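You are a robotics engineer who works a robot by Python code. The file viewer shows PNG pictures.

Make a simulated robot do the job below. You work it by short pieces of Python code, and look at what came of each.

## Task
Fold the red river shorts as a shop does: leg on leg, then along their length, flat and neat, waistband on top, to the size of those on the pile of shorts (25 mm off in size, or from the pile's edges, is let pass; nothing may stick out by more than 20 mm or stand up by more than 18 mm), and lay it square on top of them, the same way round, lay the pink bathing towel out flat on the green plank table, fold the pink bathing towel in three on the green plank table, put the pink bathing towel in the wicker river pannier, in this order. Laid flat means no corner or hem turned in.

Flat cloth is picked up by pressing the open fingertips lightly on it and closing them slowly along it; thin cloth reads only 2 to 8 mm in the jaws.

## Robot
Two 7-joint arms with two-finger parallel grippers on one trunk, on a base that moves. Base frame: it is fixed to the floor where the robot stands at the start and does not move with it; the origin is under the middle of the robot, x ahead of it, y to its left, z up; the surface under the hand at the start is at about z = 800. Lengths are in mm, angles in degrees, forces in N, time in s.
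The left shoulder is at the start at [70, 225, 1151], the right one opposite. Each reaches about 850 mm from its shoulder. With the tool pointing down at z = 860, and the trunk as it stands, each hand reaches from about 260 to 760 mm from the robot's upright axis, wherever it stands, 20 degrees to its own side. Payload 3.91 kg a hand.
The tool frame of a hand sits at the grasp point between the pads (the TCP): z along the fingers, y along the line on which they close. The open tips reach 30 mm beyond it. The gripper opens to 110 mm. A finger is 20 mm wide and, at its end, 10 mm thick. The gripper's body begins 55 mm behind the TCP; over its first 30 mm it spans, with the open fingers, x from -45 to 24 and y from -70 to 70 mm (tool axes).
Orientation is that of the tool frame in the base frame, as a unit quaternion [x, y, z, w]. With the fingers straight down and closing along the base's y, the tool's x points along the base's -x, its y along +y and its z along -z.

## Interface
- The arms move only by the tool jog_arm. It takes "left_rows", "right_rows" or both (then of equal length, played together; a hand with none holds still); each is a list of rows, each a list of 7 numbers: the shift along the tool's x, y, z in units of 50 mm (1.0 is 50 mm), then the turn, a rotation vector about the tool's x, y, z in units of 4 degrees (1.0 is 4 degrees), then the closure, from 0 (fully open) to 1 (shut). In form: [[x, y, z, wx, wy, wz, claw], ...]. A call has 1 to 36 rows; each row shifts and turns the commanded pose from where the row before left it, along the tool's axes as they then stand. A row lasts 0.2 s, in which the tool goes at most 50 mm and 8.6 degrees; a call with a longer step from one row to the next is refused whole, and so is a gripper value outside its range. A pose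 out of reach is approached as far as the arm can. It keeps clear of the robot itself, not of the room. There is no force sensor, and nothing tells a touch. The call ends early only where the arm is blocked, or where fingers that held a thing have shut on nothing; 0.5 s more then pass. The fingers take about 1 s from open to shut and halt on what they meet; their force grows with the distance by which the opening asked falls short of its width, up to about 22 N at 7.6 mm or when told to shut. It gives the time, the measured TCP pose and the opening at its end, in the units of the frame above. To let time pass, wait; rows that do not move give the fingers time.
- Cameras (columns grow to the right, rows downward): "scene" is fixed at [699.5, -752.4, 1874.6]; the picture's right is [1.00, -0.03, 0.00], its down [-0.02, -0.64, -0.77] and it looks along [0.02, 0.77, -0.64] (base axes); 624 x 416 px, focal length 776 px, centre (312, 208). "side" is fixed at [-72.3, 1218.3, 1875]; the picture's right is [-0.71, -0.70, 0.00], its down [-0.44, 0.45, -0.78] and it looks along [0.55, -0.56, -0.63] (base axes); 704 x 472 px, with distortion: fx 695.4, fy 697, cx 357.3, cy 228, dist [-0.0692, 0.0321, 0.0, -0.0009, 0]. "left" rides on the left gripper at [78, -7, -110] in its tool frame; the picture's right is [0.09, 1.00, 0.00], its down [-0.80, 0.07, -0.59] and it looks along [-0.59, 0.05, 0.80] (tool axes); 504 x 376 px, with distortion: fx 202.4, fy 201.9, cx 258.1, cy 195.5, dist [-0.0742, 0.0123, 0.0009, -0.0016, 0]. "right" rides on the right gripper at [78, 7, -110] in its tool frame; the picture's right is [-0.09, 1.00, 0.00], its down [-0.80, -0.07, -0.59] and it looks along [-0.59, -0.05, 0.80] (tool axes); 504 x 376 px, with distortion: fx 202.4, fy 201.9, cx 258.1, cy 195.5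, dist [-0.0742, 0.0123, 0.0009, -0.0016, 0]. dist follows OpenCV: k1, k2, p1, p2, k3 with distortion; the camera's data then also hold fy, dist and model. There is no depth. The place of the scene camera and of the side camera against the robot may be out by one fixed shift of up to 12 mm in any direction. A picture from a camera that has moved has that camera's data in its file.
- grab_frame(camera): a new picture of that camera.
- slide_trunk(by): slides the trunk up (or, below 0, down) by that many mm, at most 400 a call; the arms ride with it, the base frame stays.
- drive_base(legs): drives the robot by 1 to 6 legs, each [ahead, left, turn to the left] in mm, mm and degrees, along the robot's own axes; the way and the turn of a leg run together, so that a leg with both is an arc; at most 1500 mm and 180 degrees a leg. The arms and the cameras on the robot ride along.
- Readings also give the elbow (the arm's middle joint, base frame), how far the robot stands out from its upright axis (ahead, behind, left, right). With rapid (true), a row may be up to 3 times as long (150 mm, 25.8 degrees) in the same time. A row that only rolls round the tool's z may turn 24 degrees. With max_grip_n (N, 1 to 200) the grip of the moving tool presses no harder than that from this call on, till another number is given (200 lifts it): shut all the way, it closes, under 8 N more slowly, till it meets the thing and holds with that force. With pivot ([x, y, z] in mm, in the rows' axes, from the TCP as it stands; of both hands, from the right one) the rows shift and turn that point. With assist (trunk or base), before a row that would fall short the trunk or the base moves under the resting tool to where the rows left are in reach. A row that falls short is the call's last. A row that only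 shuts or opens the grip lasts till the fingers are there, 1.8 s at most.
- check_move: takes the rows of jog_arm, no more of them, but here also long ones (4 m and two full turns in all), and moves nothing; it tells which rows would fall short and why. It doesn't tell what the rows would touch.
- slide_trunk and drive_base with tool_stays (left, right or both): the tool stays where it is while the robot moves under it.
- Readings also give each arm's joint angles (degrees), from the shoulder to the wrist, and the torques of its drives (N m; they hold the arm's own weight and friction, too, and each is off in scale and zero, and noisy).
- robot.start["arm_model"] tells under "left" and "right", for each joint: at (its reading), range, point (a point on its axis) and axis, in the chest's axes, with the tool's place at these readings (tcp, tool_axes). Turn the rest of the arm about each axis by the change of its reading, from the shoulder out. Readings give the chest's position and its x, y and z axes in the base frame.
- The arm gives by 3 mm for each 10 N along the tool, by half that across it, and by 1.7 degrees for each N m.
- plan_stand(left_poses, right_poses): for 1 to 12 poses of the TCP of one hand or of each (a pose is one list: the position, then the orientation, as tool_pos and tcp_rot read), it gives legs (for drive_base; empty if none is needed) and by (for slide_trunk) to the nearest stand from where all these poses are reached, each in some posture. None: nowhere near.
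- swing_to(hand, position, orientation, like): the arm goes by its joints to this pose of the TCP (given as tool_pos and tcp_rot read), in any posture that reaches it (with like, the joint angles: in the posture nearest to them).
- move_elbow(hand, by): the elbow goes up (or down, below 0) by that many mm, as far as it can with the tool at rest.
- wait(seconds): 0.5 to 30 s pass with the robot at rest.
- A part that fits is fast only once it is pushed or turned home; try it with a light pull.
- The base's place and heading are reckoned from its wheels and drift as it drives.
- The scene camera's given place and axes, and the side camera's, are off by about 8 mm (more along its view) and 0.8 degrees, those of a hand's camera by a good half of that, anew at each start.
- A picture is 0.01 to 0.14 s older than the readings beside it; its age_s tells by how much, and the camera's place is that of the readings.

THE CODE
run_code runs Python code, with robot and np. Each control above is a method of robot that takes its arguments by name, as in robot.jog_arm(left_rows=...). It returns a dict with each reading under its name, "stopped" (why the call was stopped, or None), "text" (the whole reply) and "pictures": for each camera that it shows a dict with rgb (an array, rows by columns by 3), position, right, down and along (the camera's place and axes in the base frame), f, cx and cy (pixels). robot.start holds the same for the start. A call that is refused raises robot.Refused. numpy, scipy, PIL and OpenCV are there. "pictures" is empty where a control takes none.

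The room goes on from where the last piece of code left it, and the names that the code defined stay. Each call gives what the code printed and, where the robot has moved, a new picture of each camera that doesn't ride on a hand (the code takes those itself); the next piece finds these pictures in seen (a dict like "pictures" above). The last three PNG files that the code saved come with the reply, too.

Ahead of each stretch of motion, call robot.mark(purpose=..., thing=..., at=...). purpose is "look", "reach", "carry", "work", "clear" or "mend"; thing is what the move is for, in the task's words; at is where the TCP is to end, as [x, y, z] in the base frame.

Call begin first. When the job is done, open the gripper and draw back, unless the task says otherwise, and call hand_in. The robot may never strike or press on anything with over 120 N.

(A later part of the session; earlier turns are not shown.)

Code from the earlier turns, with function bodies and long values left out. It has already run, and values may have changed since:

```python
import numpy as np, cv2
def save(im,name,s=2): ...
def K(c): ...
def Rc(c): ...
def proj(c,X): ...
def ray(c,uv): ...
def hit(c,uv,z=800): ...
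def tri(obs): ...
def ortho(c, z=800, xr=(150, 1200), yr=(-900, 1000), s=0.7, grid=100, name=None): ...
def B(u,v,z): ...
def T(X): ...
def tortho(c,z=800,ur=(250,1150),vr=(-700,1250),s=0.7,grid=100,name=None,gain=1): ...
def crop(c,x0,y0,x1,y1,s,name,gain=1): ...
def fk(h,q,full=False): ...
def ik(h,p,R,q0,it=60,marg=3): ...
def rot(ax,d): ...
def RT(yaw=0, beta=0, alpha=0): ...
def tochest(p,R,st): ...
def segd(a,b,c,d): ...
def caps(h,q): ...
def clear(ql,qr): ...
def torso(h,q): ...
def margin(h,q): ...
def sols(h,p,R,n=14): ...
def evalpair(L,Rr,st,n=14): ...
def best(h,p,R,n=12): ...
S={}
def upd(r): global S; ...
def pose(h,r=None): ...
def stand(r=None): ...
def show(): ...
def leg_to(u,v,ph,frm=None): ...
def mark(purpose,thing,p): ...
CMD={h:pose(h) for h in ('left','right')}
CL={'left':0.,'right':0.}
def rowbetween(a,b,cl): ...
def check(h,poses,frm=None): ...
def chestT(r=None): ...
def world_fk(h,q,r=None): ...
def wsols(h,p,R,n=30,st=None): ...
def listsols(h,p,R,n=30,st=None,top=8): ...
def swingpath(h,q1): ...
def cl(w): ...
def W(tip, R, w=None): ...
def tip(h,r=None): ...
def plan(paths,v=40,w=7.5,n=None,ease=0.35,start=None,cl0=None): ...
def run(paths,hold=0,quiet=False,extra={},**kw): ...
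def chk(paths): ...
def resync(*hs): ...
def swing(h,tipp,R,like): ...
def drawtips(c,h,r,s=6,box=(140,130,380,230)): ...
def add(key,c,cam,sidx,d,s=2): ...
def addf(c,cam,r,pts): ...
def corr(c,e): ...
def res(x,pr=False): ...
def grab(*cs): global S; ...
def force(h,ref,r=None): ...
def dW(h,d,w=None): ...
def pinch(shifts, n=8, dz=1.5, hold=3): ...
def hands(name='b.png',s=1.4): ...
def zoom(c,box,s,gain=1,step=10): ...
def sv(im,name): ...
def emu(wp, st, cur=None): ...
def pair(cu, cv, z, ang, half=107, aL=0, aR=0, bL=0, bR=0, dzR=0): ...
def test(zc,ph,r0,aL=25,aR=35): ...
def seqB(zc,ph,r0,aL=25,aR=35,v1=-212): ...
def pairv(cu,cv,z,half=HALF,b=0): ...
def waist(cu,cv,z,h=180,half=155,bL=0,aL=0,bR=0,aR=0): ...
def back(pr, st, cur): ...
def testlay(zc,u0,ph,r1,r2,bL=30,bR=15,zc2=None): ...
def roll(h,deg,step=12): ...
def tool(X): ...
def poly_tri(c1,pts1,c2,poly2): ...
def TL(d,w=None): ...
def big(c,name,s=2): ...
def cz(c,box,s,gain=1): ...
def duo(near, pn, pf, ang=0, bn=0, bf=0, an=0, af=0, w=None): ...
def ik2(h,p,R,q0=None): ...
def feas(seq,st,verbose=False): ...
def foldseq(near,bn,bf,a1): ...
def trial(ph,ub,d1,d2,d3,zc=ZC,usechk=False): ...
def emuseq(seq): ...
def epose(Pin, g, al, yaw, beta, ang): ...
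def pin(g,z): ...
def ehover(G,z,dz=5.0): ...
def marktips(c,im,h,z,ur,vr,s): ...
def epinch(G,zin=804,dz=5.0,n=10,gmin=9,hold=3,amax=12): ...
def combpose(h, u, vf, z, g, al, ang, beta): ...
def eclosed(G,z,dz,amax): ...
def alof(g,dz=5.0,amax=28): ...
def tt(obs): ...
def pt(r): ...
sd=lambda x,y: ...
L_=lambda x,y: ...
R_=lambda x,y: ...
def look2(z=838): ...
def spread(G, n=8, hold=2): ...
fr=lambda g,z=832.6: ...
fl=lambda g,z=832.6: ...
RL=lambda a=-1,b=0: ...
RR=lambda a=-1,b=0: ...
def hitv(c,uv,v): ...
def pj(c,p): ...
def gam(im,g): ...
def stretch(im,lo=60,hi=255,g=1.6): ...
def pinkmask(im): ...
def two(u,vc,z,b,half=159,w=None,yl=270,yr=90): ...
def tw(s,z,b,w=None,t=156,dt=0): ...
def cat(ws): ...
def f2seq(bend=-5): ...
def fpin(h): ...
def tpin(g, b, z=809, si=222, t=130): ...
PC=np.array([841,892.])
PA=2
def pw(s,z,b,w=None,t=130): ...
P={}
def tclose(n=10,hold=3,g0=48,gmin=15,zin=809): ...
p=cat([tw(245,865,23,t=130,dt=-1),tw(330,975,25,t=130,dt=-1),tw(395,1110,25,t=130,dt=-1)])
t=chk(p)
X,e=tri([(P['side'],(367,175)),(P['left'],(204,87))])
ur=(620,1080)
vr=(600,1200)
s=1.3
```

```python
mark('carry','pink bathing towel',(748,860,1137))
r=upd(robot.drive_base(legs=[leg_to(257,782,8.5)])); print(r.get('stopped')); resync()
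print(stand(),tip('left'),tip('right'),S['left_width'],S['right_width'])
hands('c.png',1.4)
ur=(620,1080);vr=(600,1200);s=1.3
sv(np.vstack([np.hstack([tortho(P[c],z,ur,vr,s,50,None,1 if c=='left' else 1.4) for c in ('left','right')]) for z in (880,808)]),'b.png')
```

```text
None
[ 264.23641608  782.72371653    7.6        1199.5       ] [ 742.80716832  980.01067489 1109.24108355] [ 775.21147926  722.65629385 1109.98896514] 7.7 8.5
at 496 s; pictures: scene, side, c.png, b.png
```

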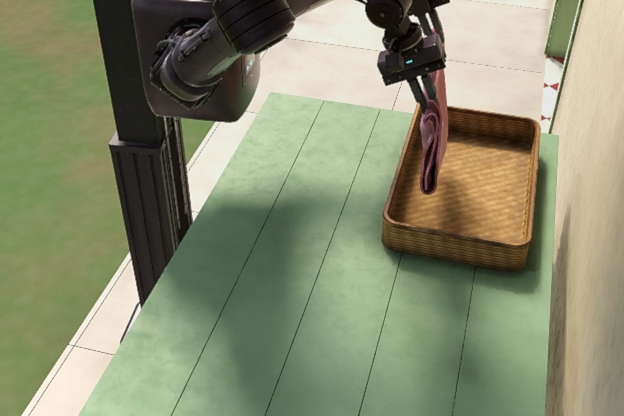

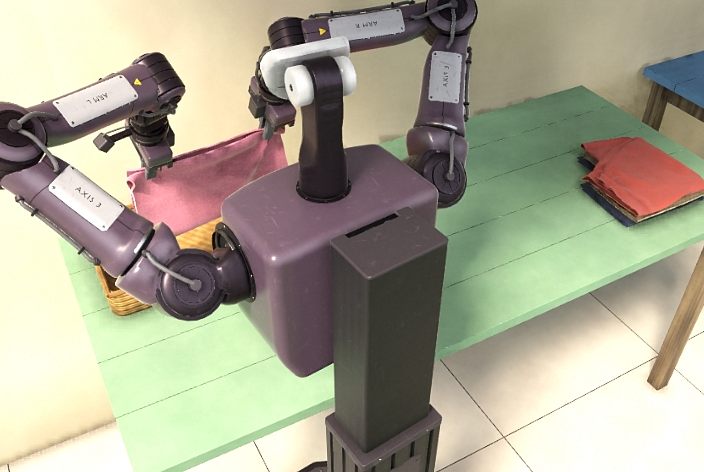

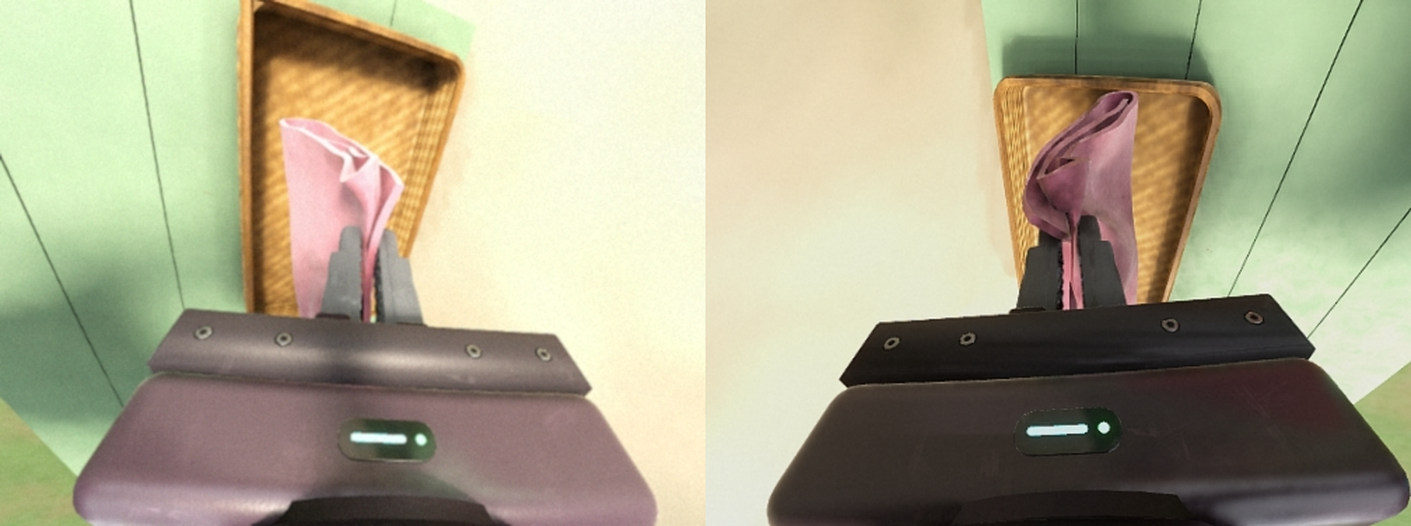

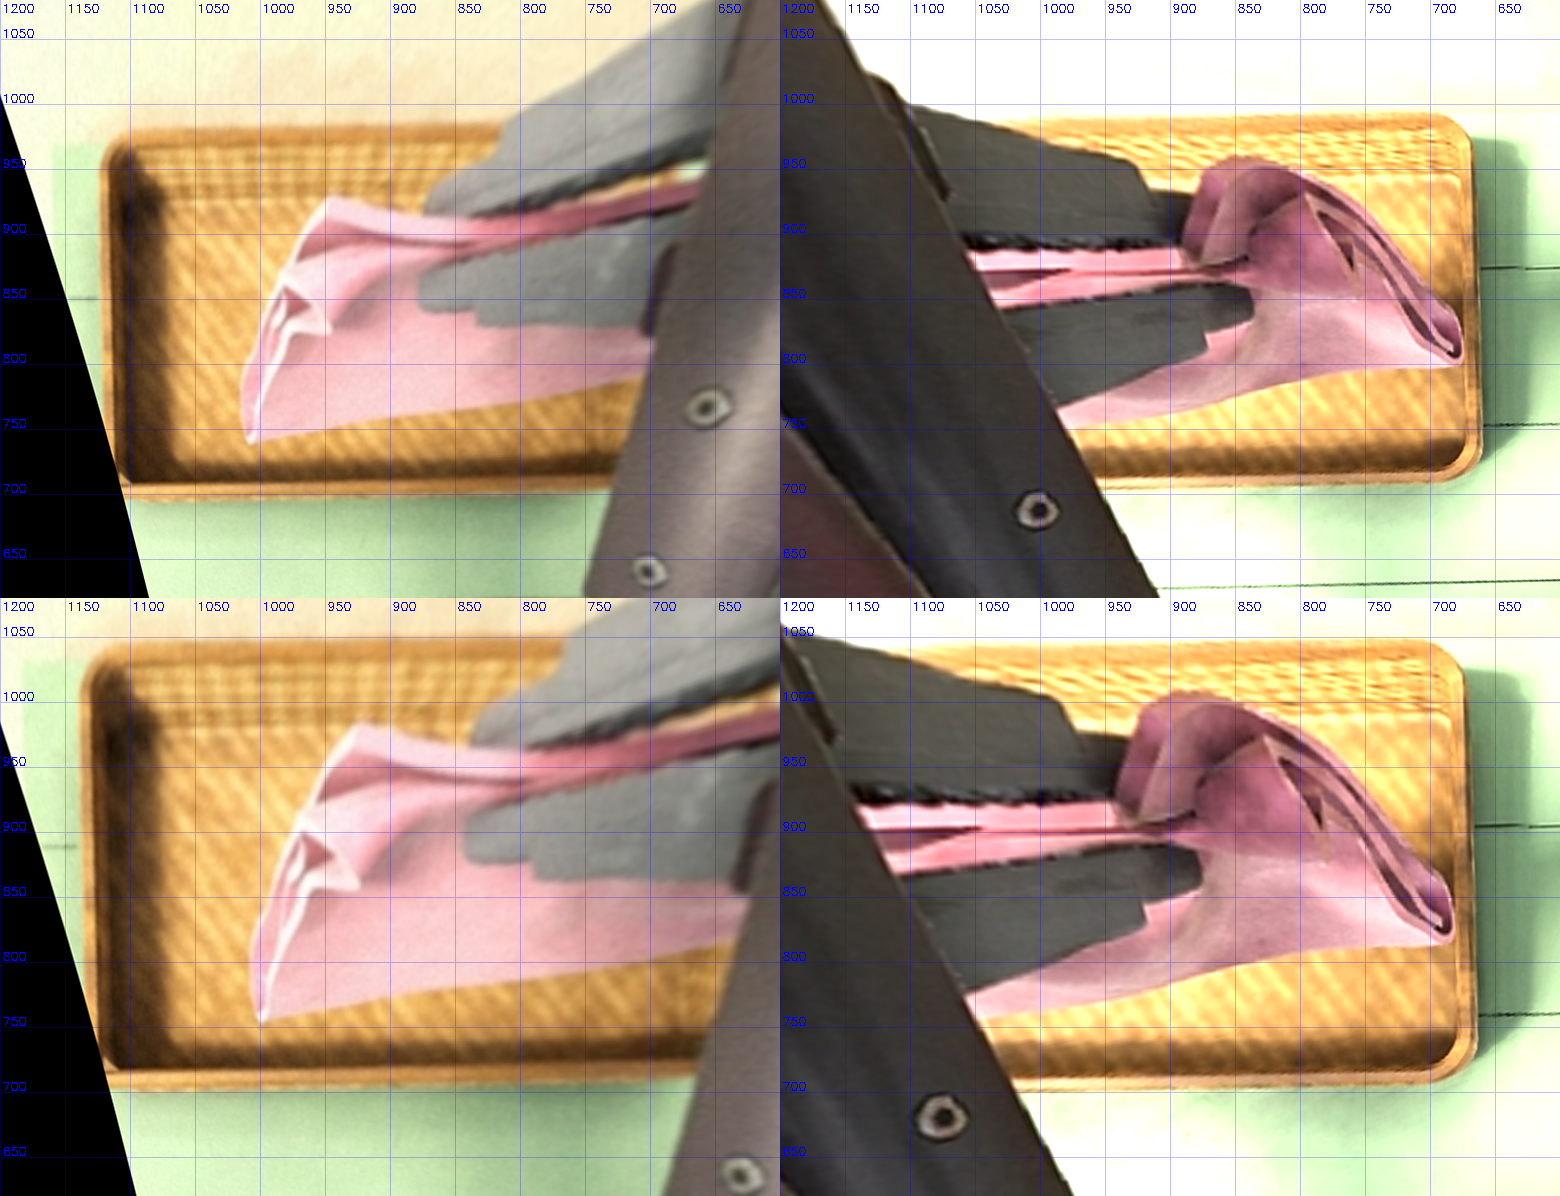

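```python
PC=np.array([850.,896.]);PA=2.0
Pold={h:P[h] for h in ('left','right')}
full=[pw(104,1050,30),pw(100,978,28),pw(70,958,27),pw(15,915,24),pw(-40,862,21),pw(-64,836,20),pw(-76,836,18),pw(-70,900,15),pw(-90,1000,10)]
t=chk(cat(full))
if 'every row' in t:
    mark('carry','pink bathing towel',(939,899,1076))
    run(cat([pw(10,1095,27),pw(104,1050,30)]),v=22,hold=1)
    hands('c.png',1.4)
    ur=(620,1080);vr=(600,1200);s=1.3
    sv(np.vstack([np.hstack([tortho(Q[c],872,ur,vr,s,50,None,1) for c in ('left','right')]) for Q in (Pold,P)]),'b.png')
```

```text
every row is in reach
left rows 14 tip [ 949.3 1028.8 1050.8] err [-0.1 -0.8  0.8] ang 0.19 w 7.7 q [121.2, 21.3, -124.4, 72.4, -55.4, 12.5, 49.4] tq [20.15, -0.43, 6.03, -4.76, 0.62, -0.6, 0.0]
right rows 14 tip [ 958.4  769.5 1050.5] err [-0.1 -0.3  0.5] ang 0.21 w 8.3 q [123.5, 14.7, -124.7, 76.1, -60.0, 9.7, 68.1] tq [19.44, 1.86, 5.73, -5.94, 0.1, -0.66, -0.11]
at 500 s; pictures: scene, side, c.png, b.png
```

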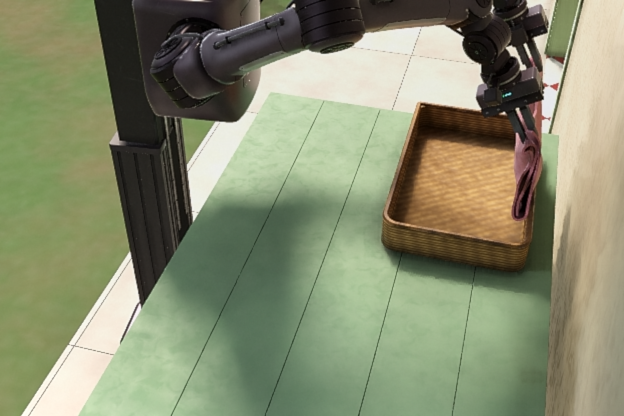

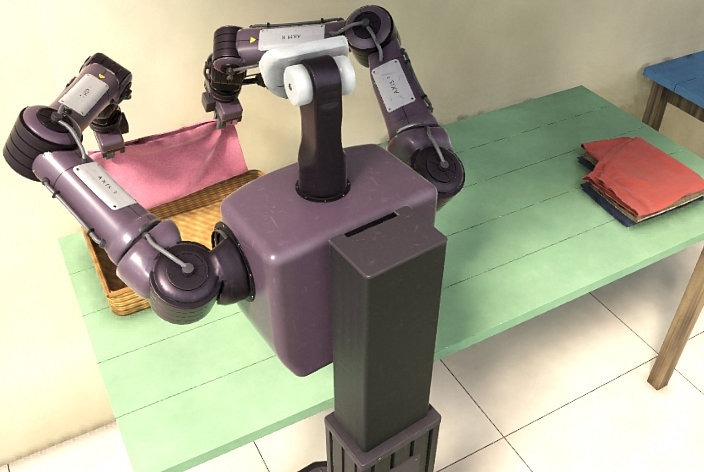

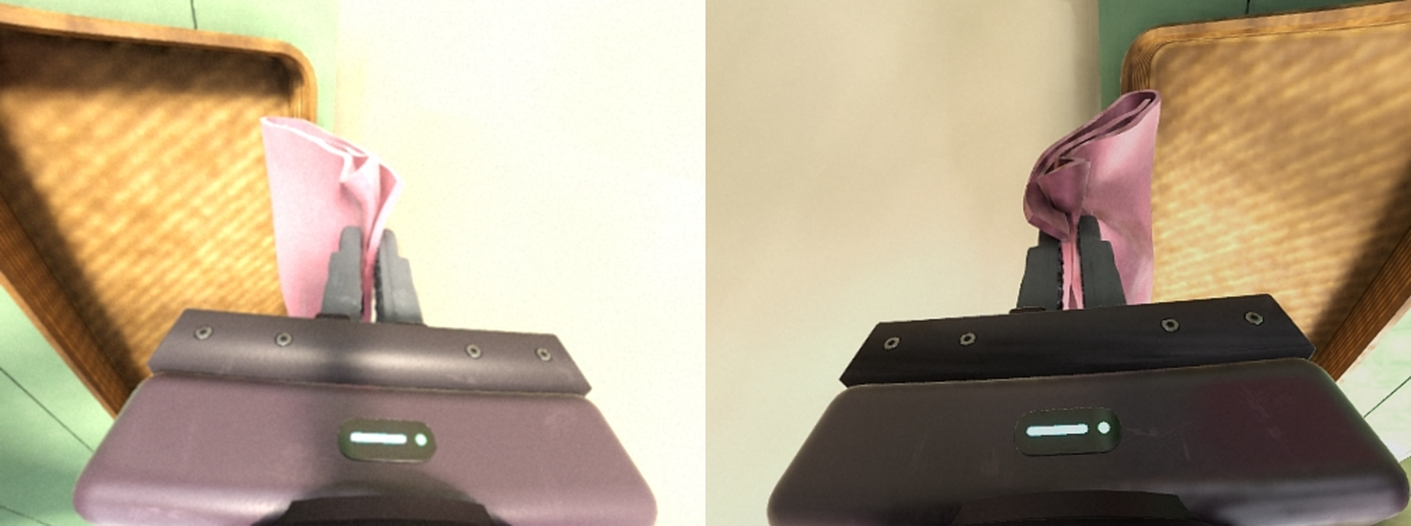

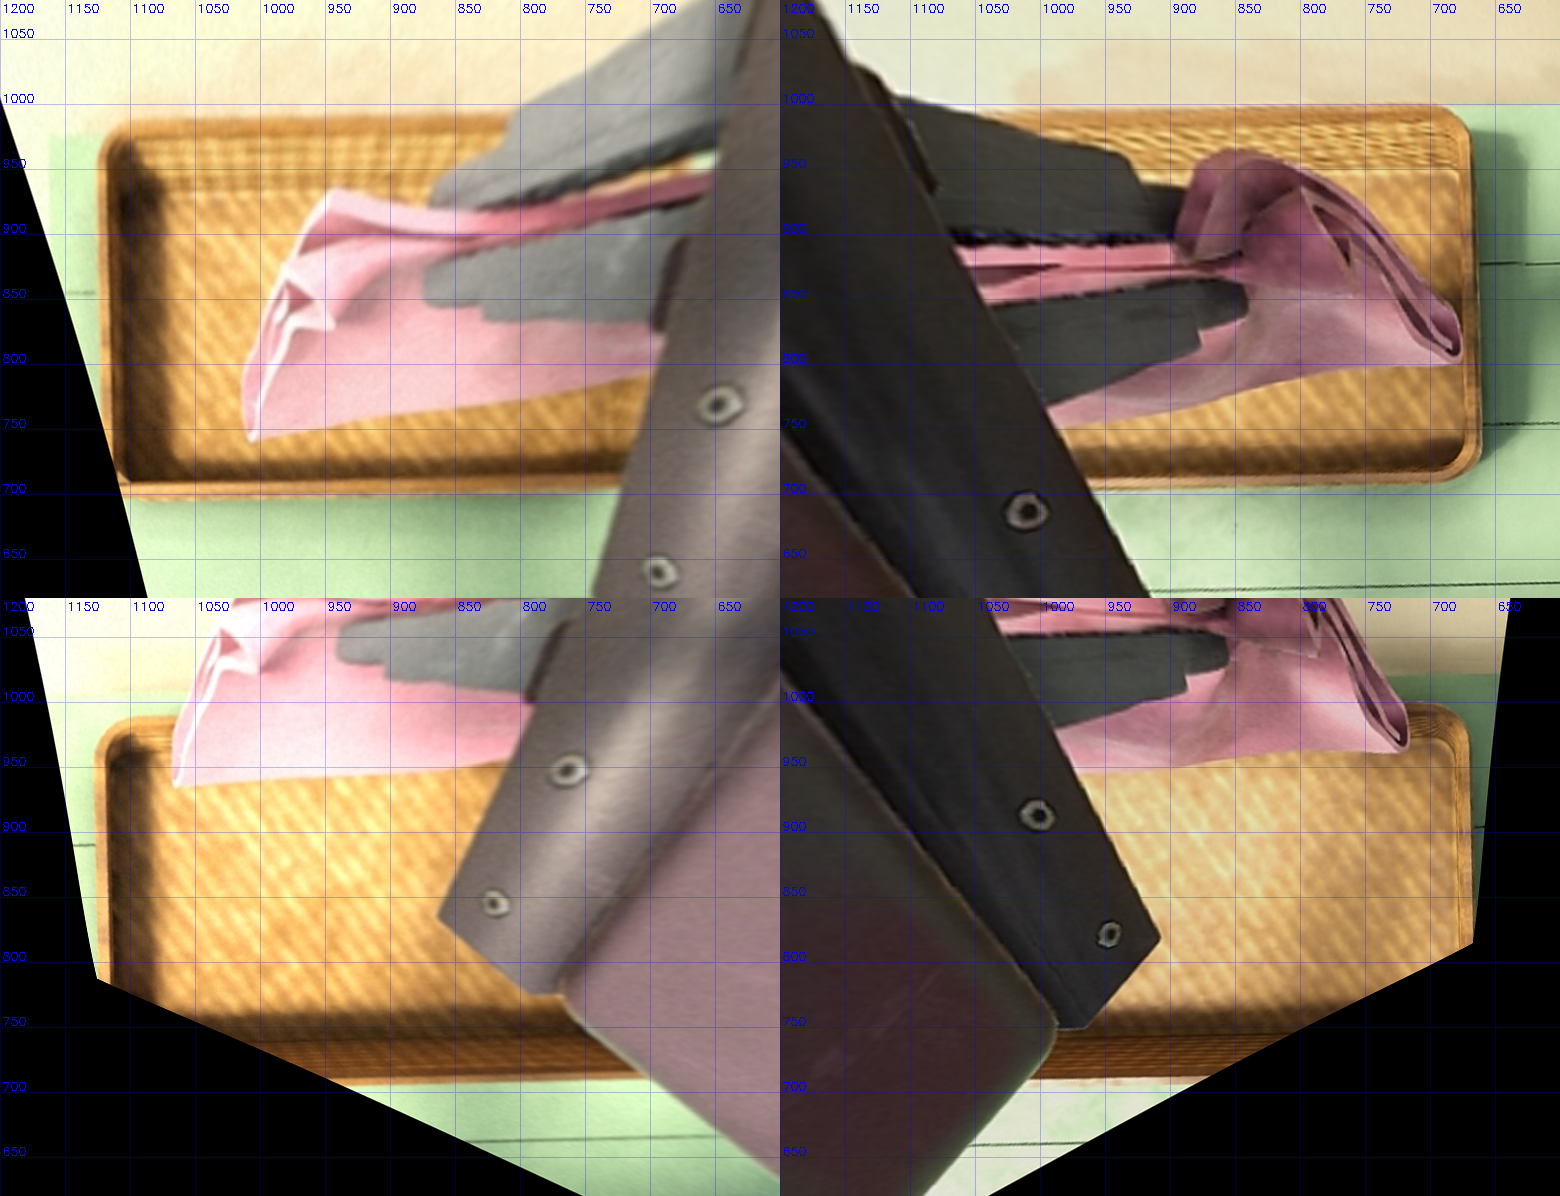

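```python
PC=np.array([851.,901.])
p=cat([pw(100,1005,29),pw(92,976,28),pw(66,956,27),pw(15,915,24),pw(-40,862,21),pw(-64,834,20)])
t=chk(p)
if 'every row' in t:
    mark('carry','pink bathing towel',(777,898,862))
    run(p,v=18,hold=1)
    hands('c.png',1.4)
    ur=(660,1020);vr=(650,1150);s=1.5
    sv(np.hstack([tortho(P[c],818,ur,vr,s,50,None,1) for c in ('left','right')]),'b.png')
    grab('scene'); sv(cz('scene',(350,60,570,290),4),'d.png')
```

```text
every row is in reach
left rows 19 tip [ 782.8 1028.1  834.9] err [ 0.2 -0.4  0.9] ang 0.38 w 7.4 q [103.1, 38.6, -123.9, 102.9, -51.3, -12.4, 55.7] tq [16.74, 0.01, 7.18, -0.29, 0.09, -0.33, 0.02]
right rows 19 tip [792.2 768.4 834.4] err [ 0.5 -0.4  0.3] ang 0.34 w 8.6 q [105.5, 19.7, -125.7, 102.4, -56.2, -12.4, 86.0] tq [16.8, 2.03, 6.11, -1.19, -0.27, -0.12, -0.08]
at 507 s; pictures: scene, side, c.png, b.png, d.png
```

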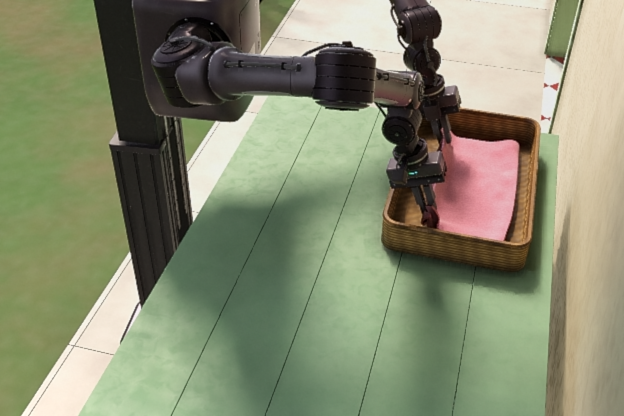

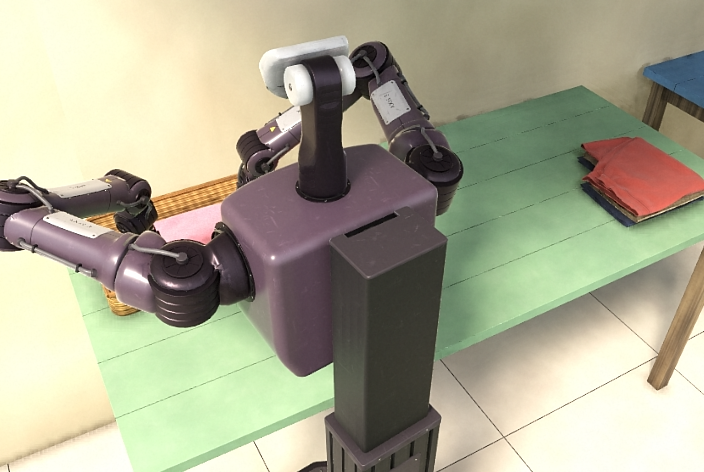

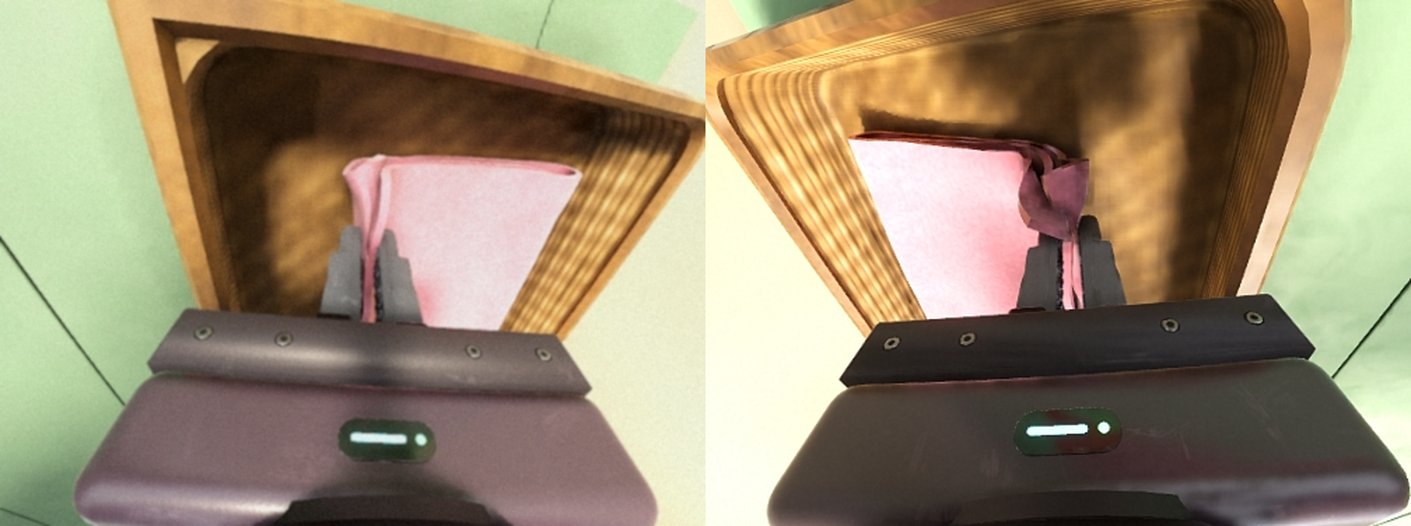

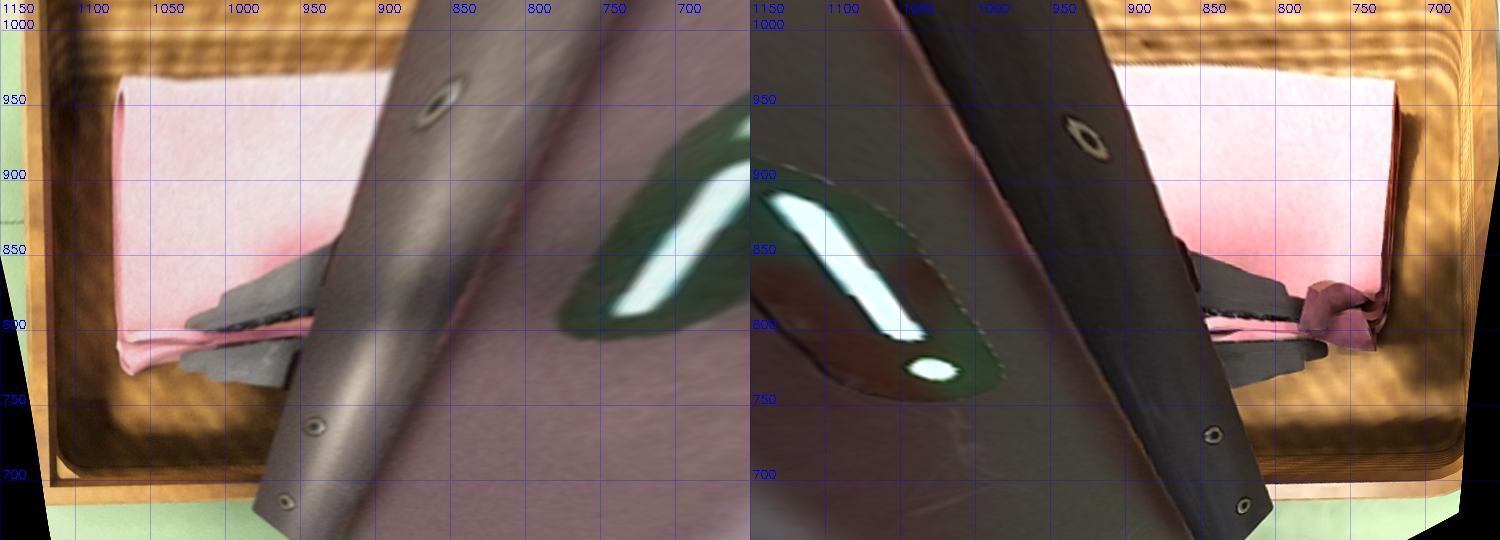

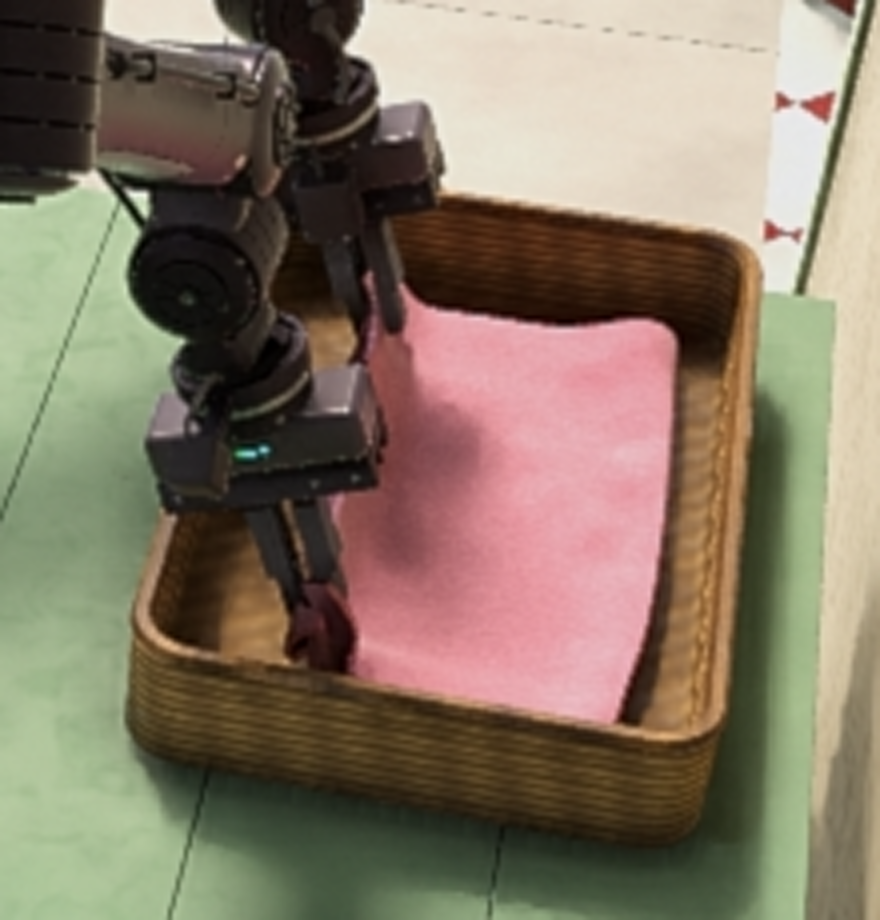

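```python
mark('clear','pink bathing towel',(768,898,905))
def fnr(h):
    def f(g):
        x=(g-8)/(38-8)
        return pw(-64-16*x,834-6*x,20-9*x)[h]
    return f
spread({h:(fnr(h),8,38) for h in ('left','right')},n=5,hold=2)
resync()
grab('left','right'); a=np.hstack([P['left']['rgb'],P['right']['rgb']]); sv(np.hstack([cz('left',(180,80,380,240),3.5),cz('right',(136,80,336,240),3.5)]),'d.png')
print(S['left_width'],S['right_width'],tip('left'),tip('right'))
```

```text
left tip [ 766.1 1027.2  828.8] err [-0.4 -0.8  0.9] w 38.4
right tip [776.3 767.4 827.8] err [ 0.7 -0.9 -0.2] w 37.9
38.4 37.9 [ 766.06722035 1027.19790748  828.84208491] [776.33235077 767.36713738 827.76430261]
at 509 s; pictures: scene, side, d.png
```

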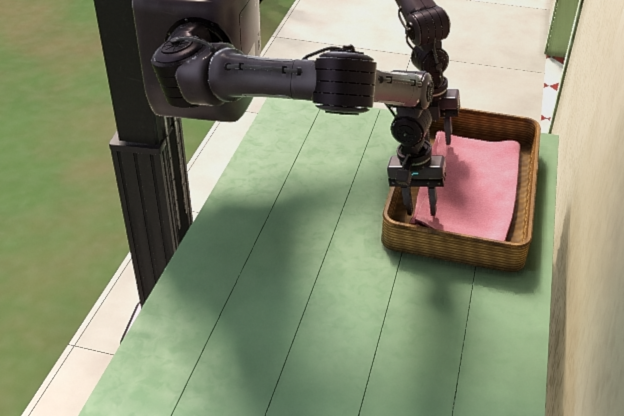

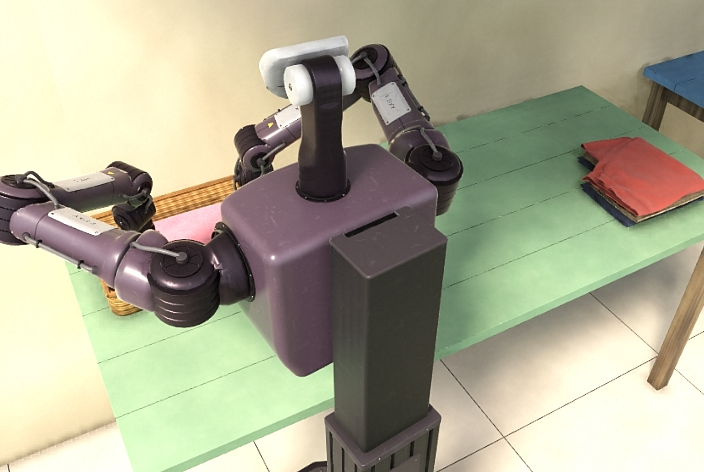

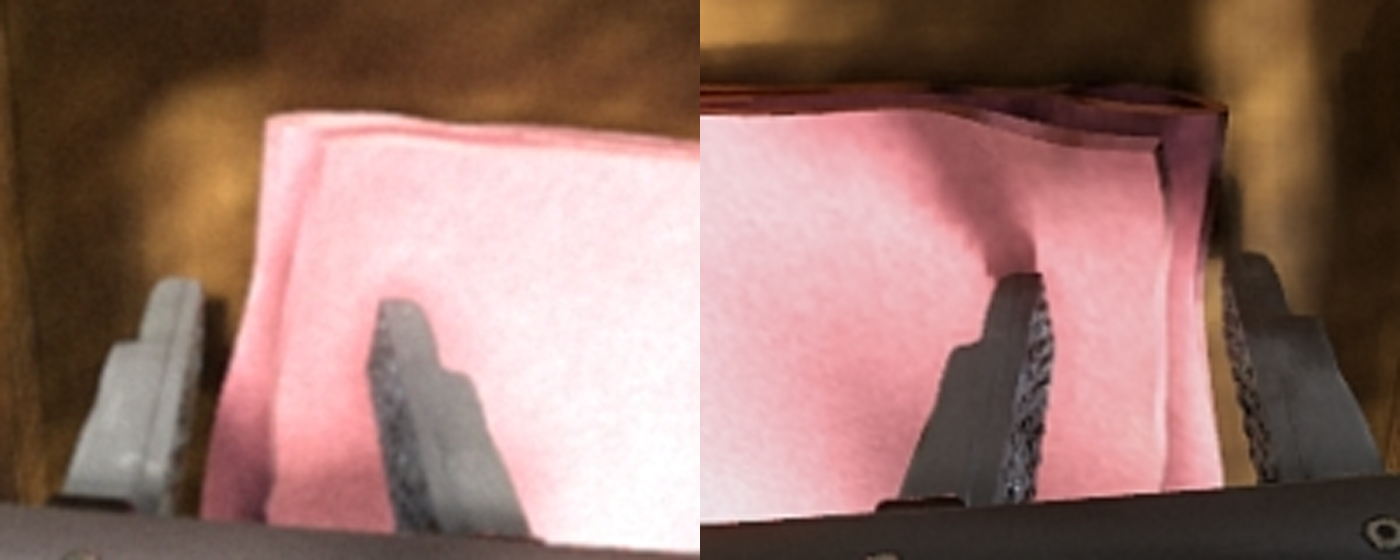

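```python
p=cat([pw(-80,870,11,38),pw(-86,915,11,42),pw(-125,1000,10,90),pw(-175,1050,10,110)])
t=chk(p)
if 'every row' in t:
    mark('clear','pink bathing towel',(671,895,1080))
    run(p,v=30,hold=3)
    hands('c.png',1.4)
    ur=(660,1020);vr=(650,1150);s=1.5
    sv(np.hstack([tortho(P[c],820,ur,vr,s,50,None,1) for c in ('left','right')]),'b.png')
    grab('scene','side'); sv(np.hstack([cz('scene',(360,80,560,280),4),cz('side',(540,90,704,254),800/164)[:800]]),'d.png')
```

```text
every row is in reach
left rows 14 tip [ 671.4 1024.1 1049.2] err [-0.2 -0.8 -0.8] ang 0.32 w 110.1 q [140.8, 45.1, -120.5, 122.7, -74.1, 23.2, 67.8] tq [12.44, -2.88, 6.34, -3.42, 0.09, -0.15, 0.03]
right rows 14 tip [ 681.4  765.2 1049.4] err [ 0.8  0.3 -0.5] ang 0.2 w 107.8 q [137.2, 26.8, -111.5, 120.9, -70.9, 26.3, 97.5] tq [12.48, 1.4, 6.11, -4.63, -0.15, -0.2, -0.03]
at 513 s; pictures: scene, side, c.png, b.png, d.png
```

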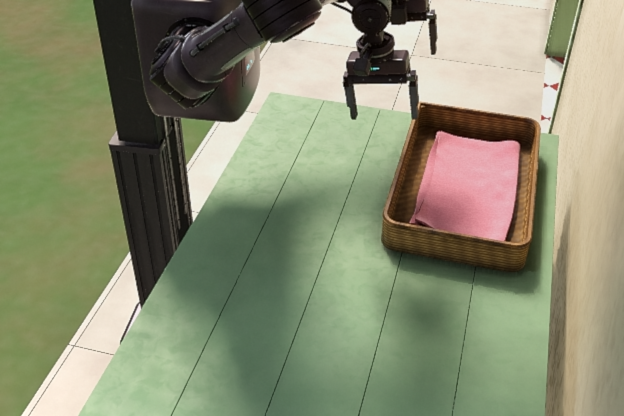

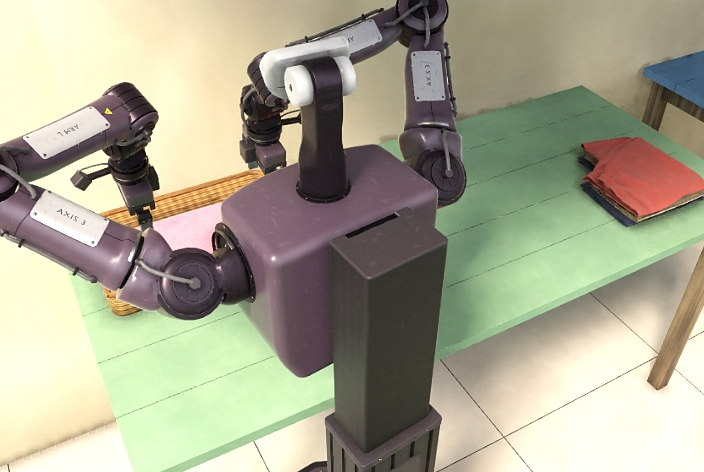

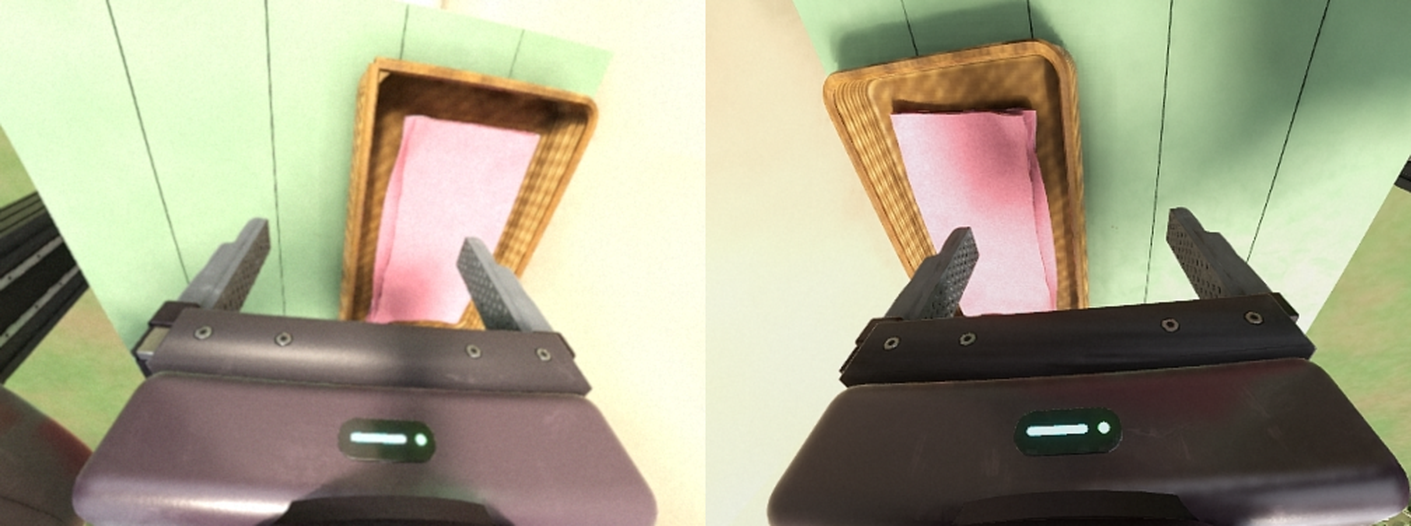

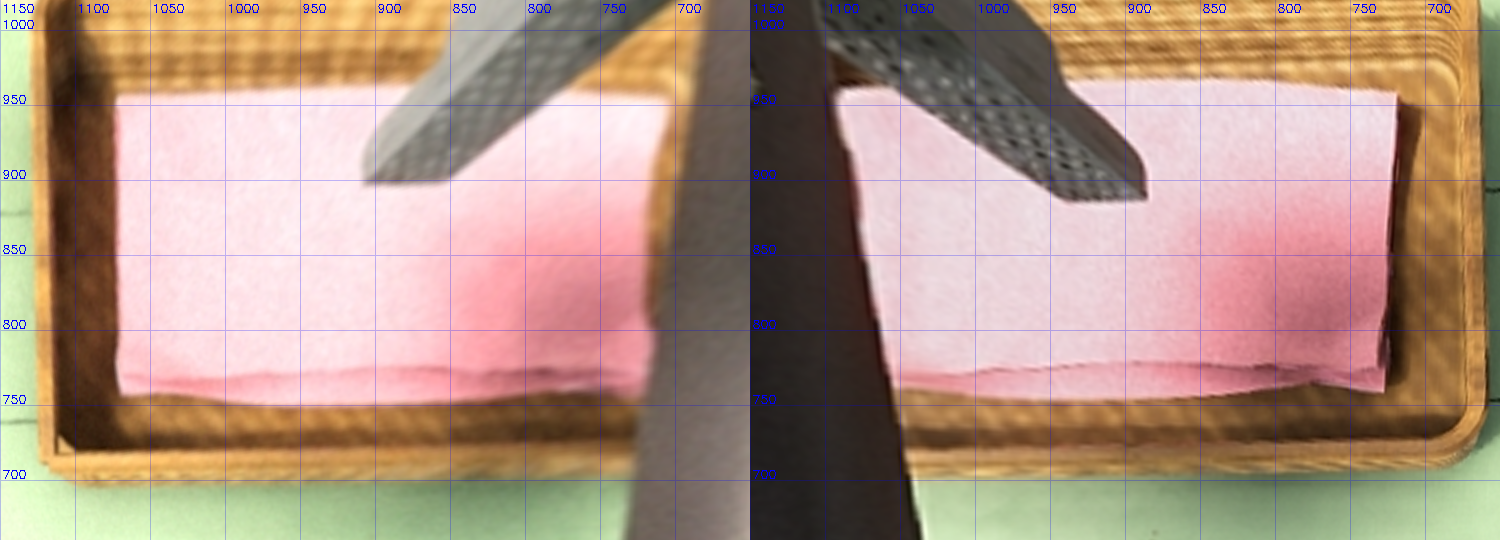

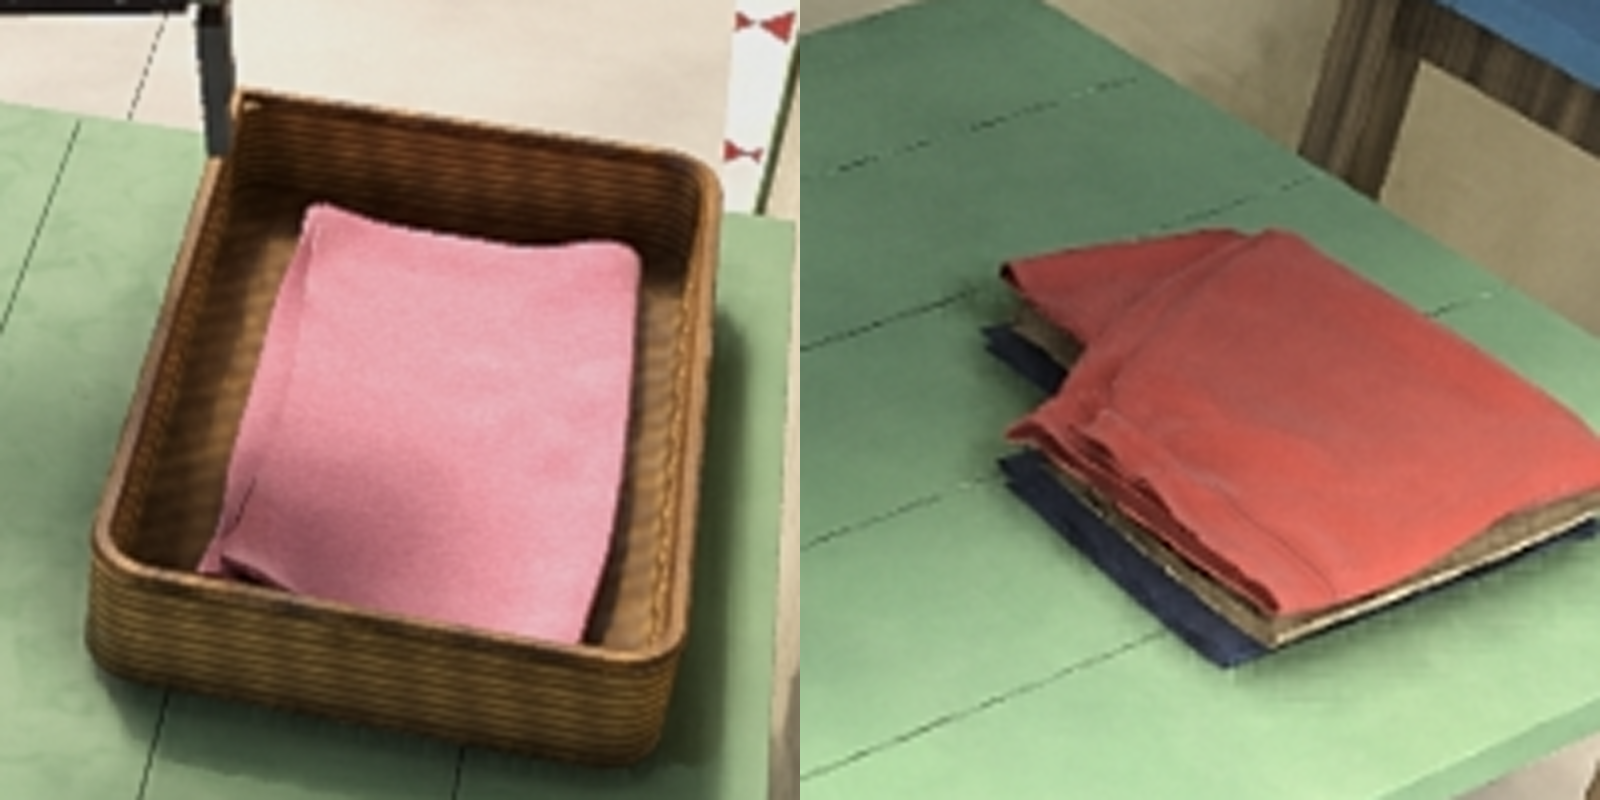

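Request:
hand_in()

```text
Handed in.
```

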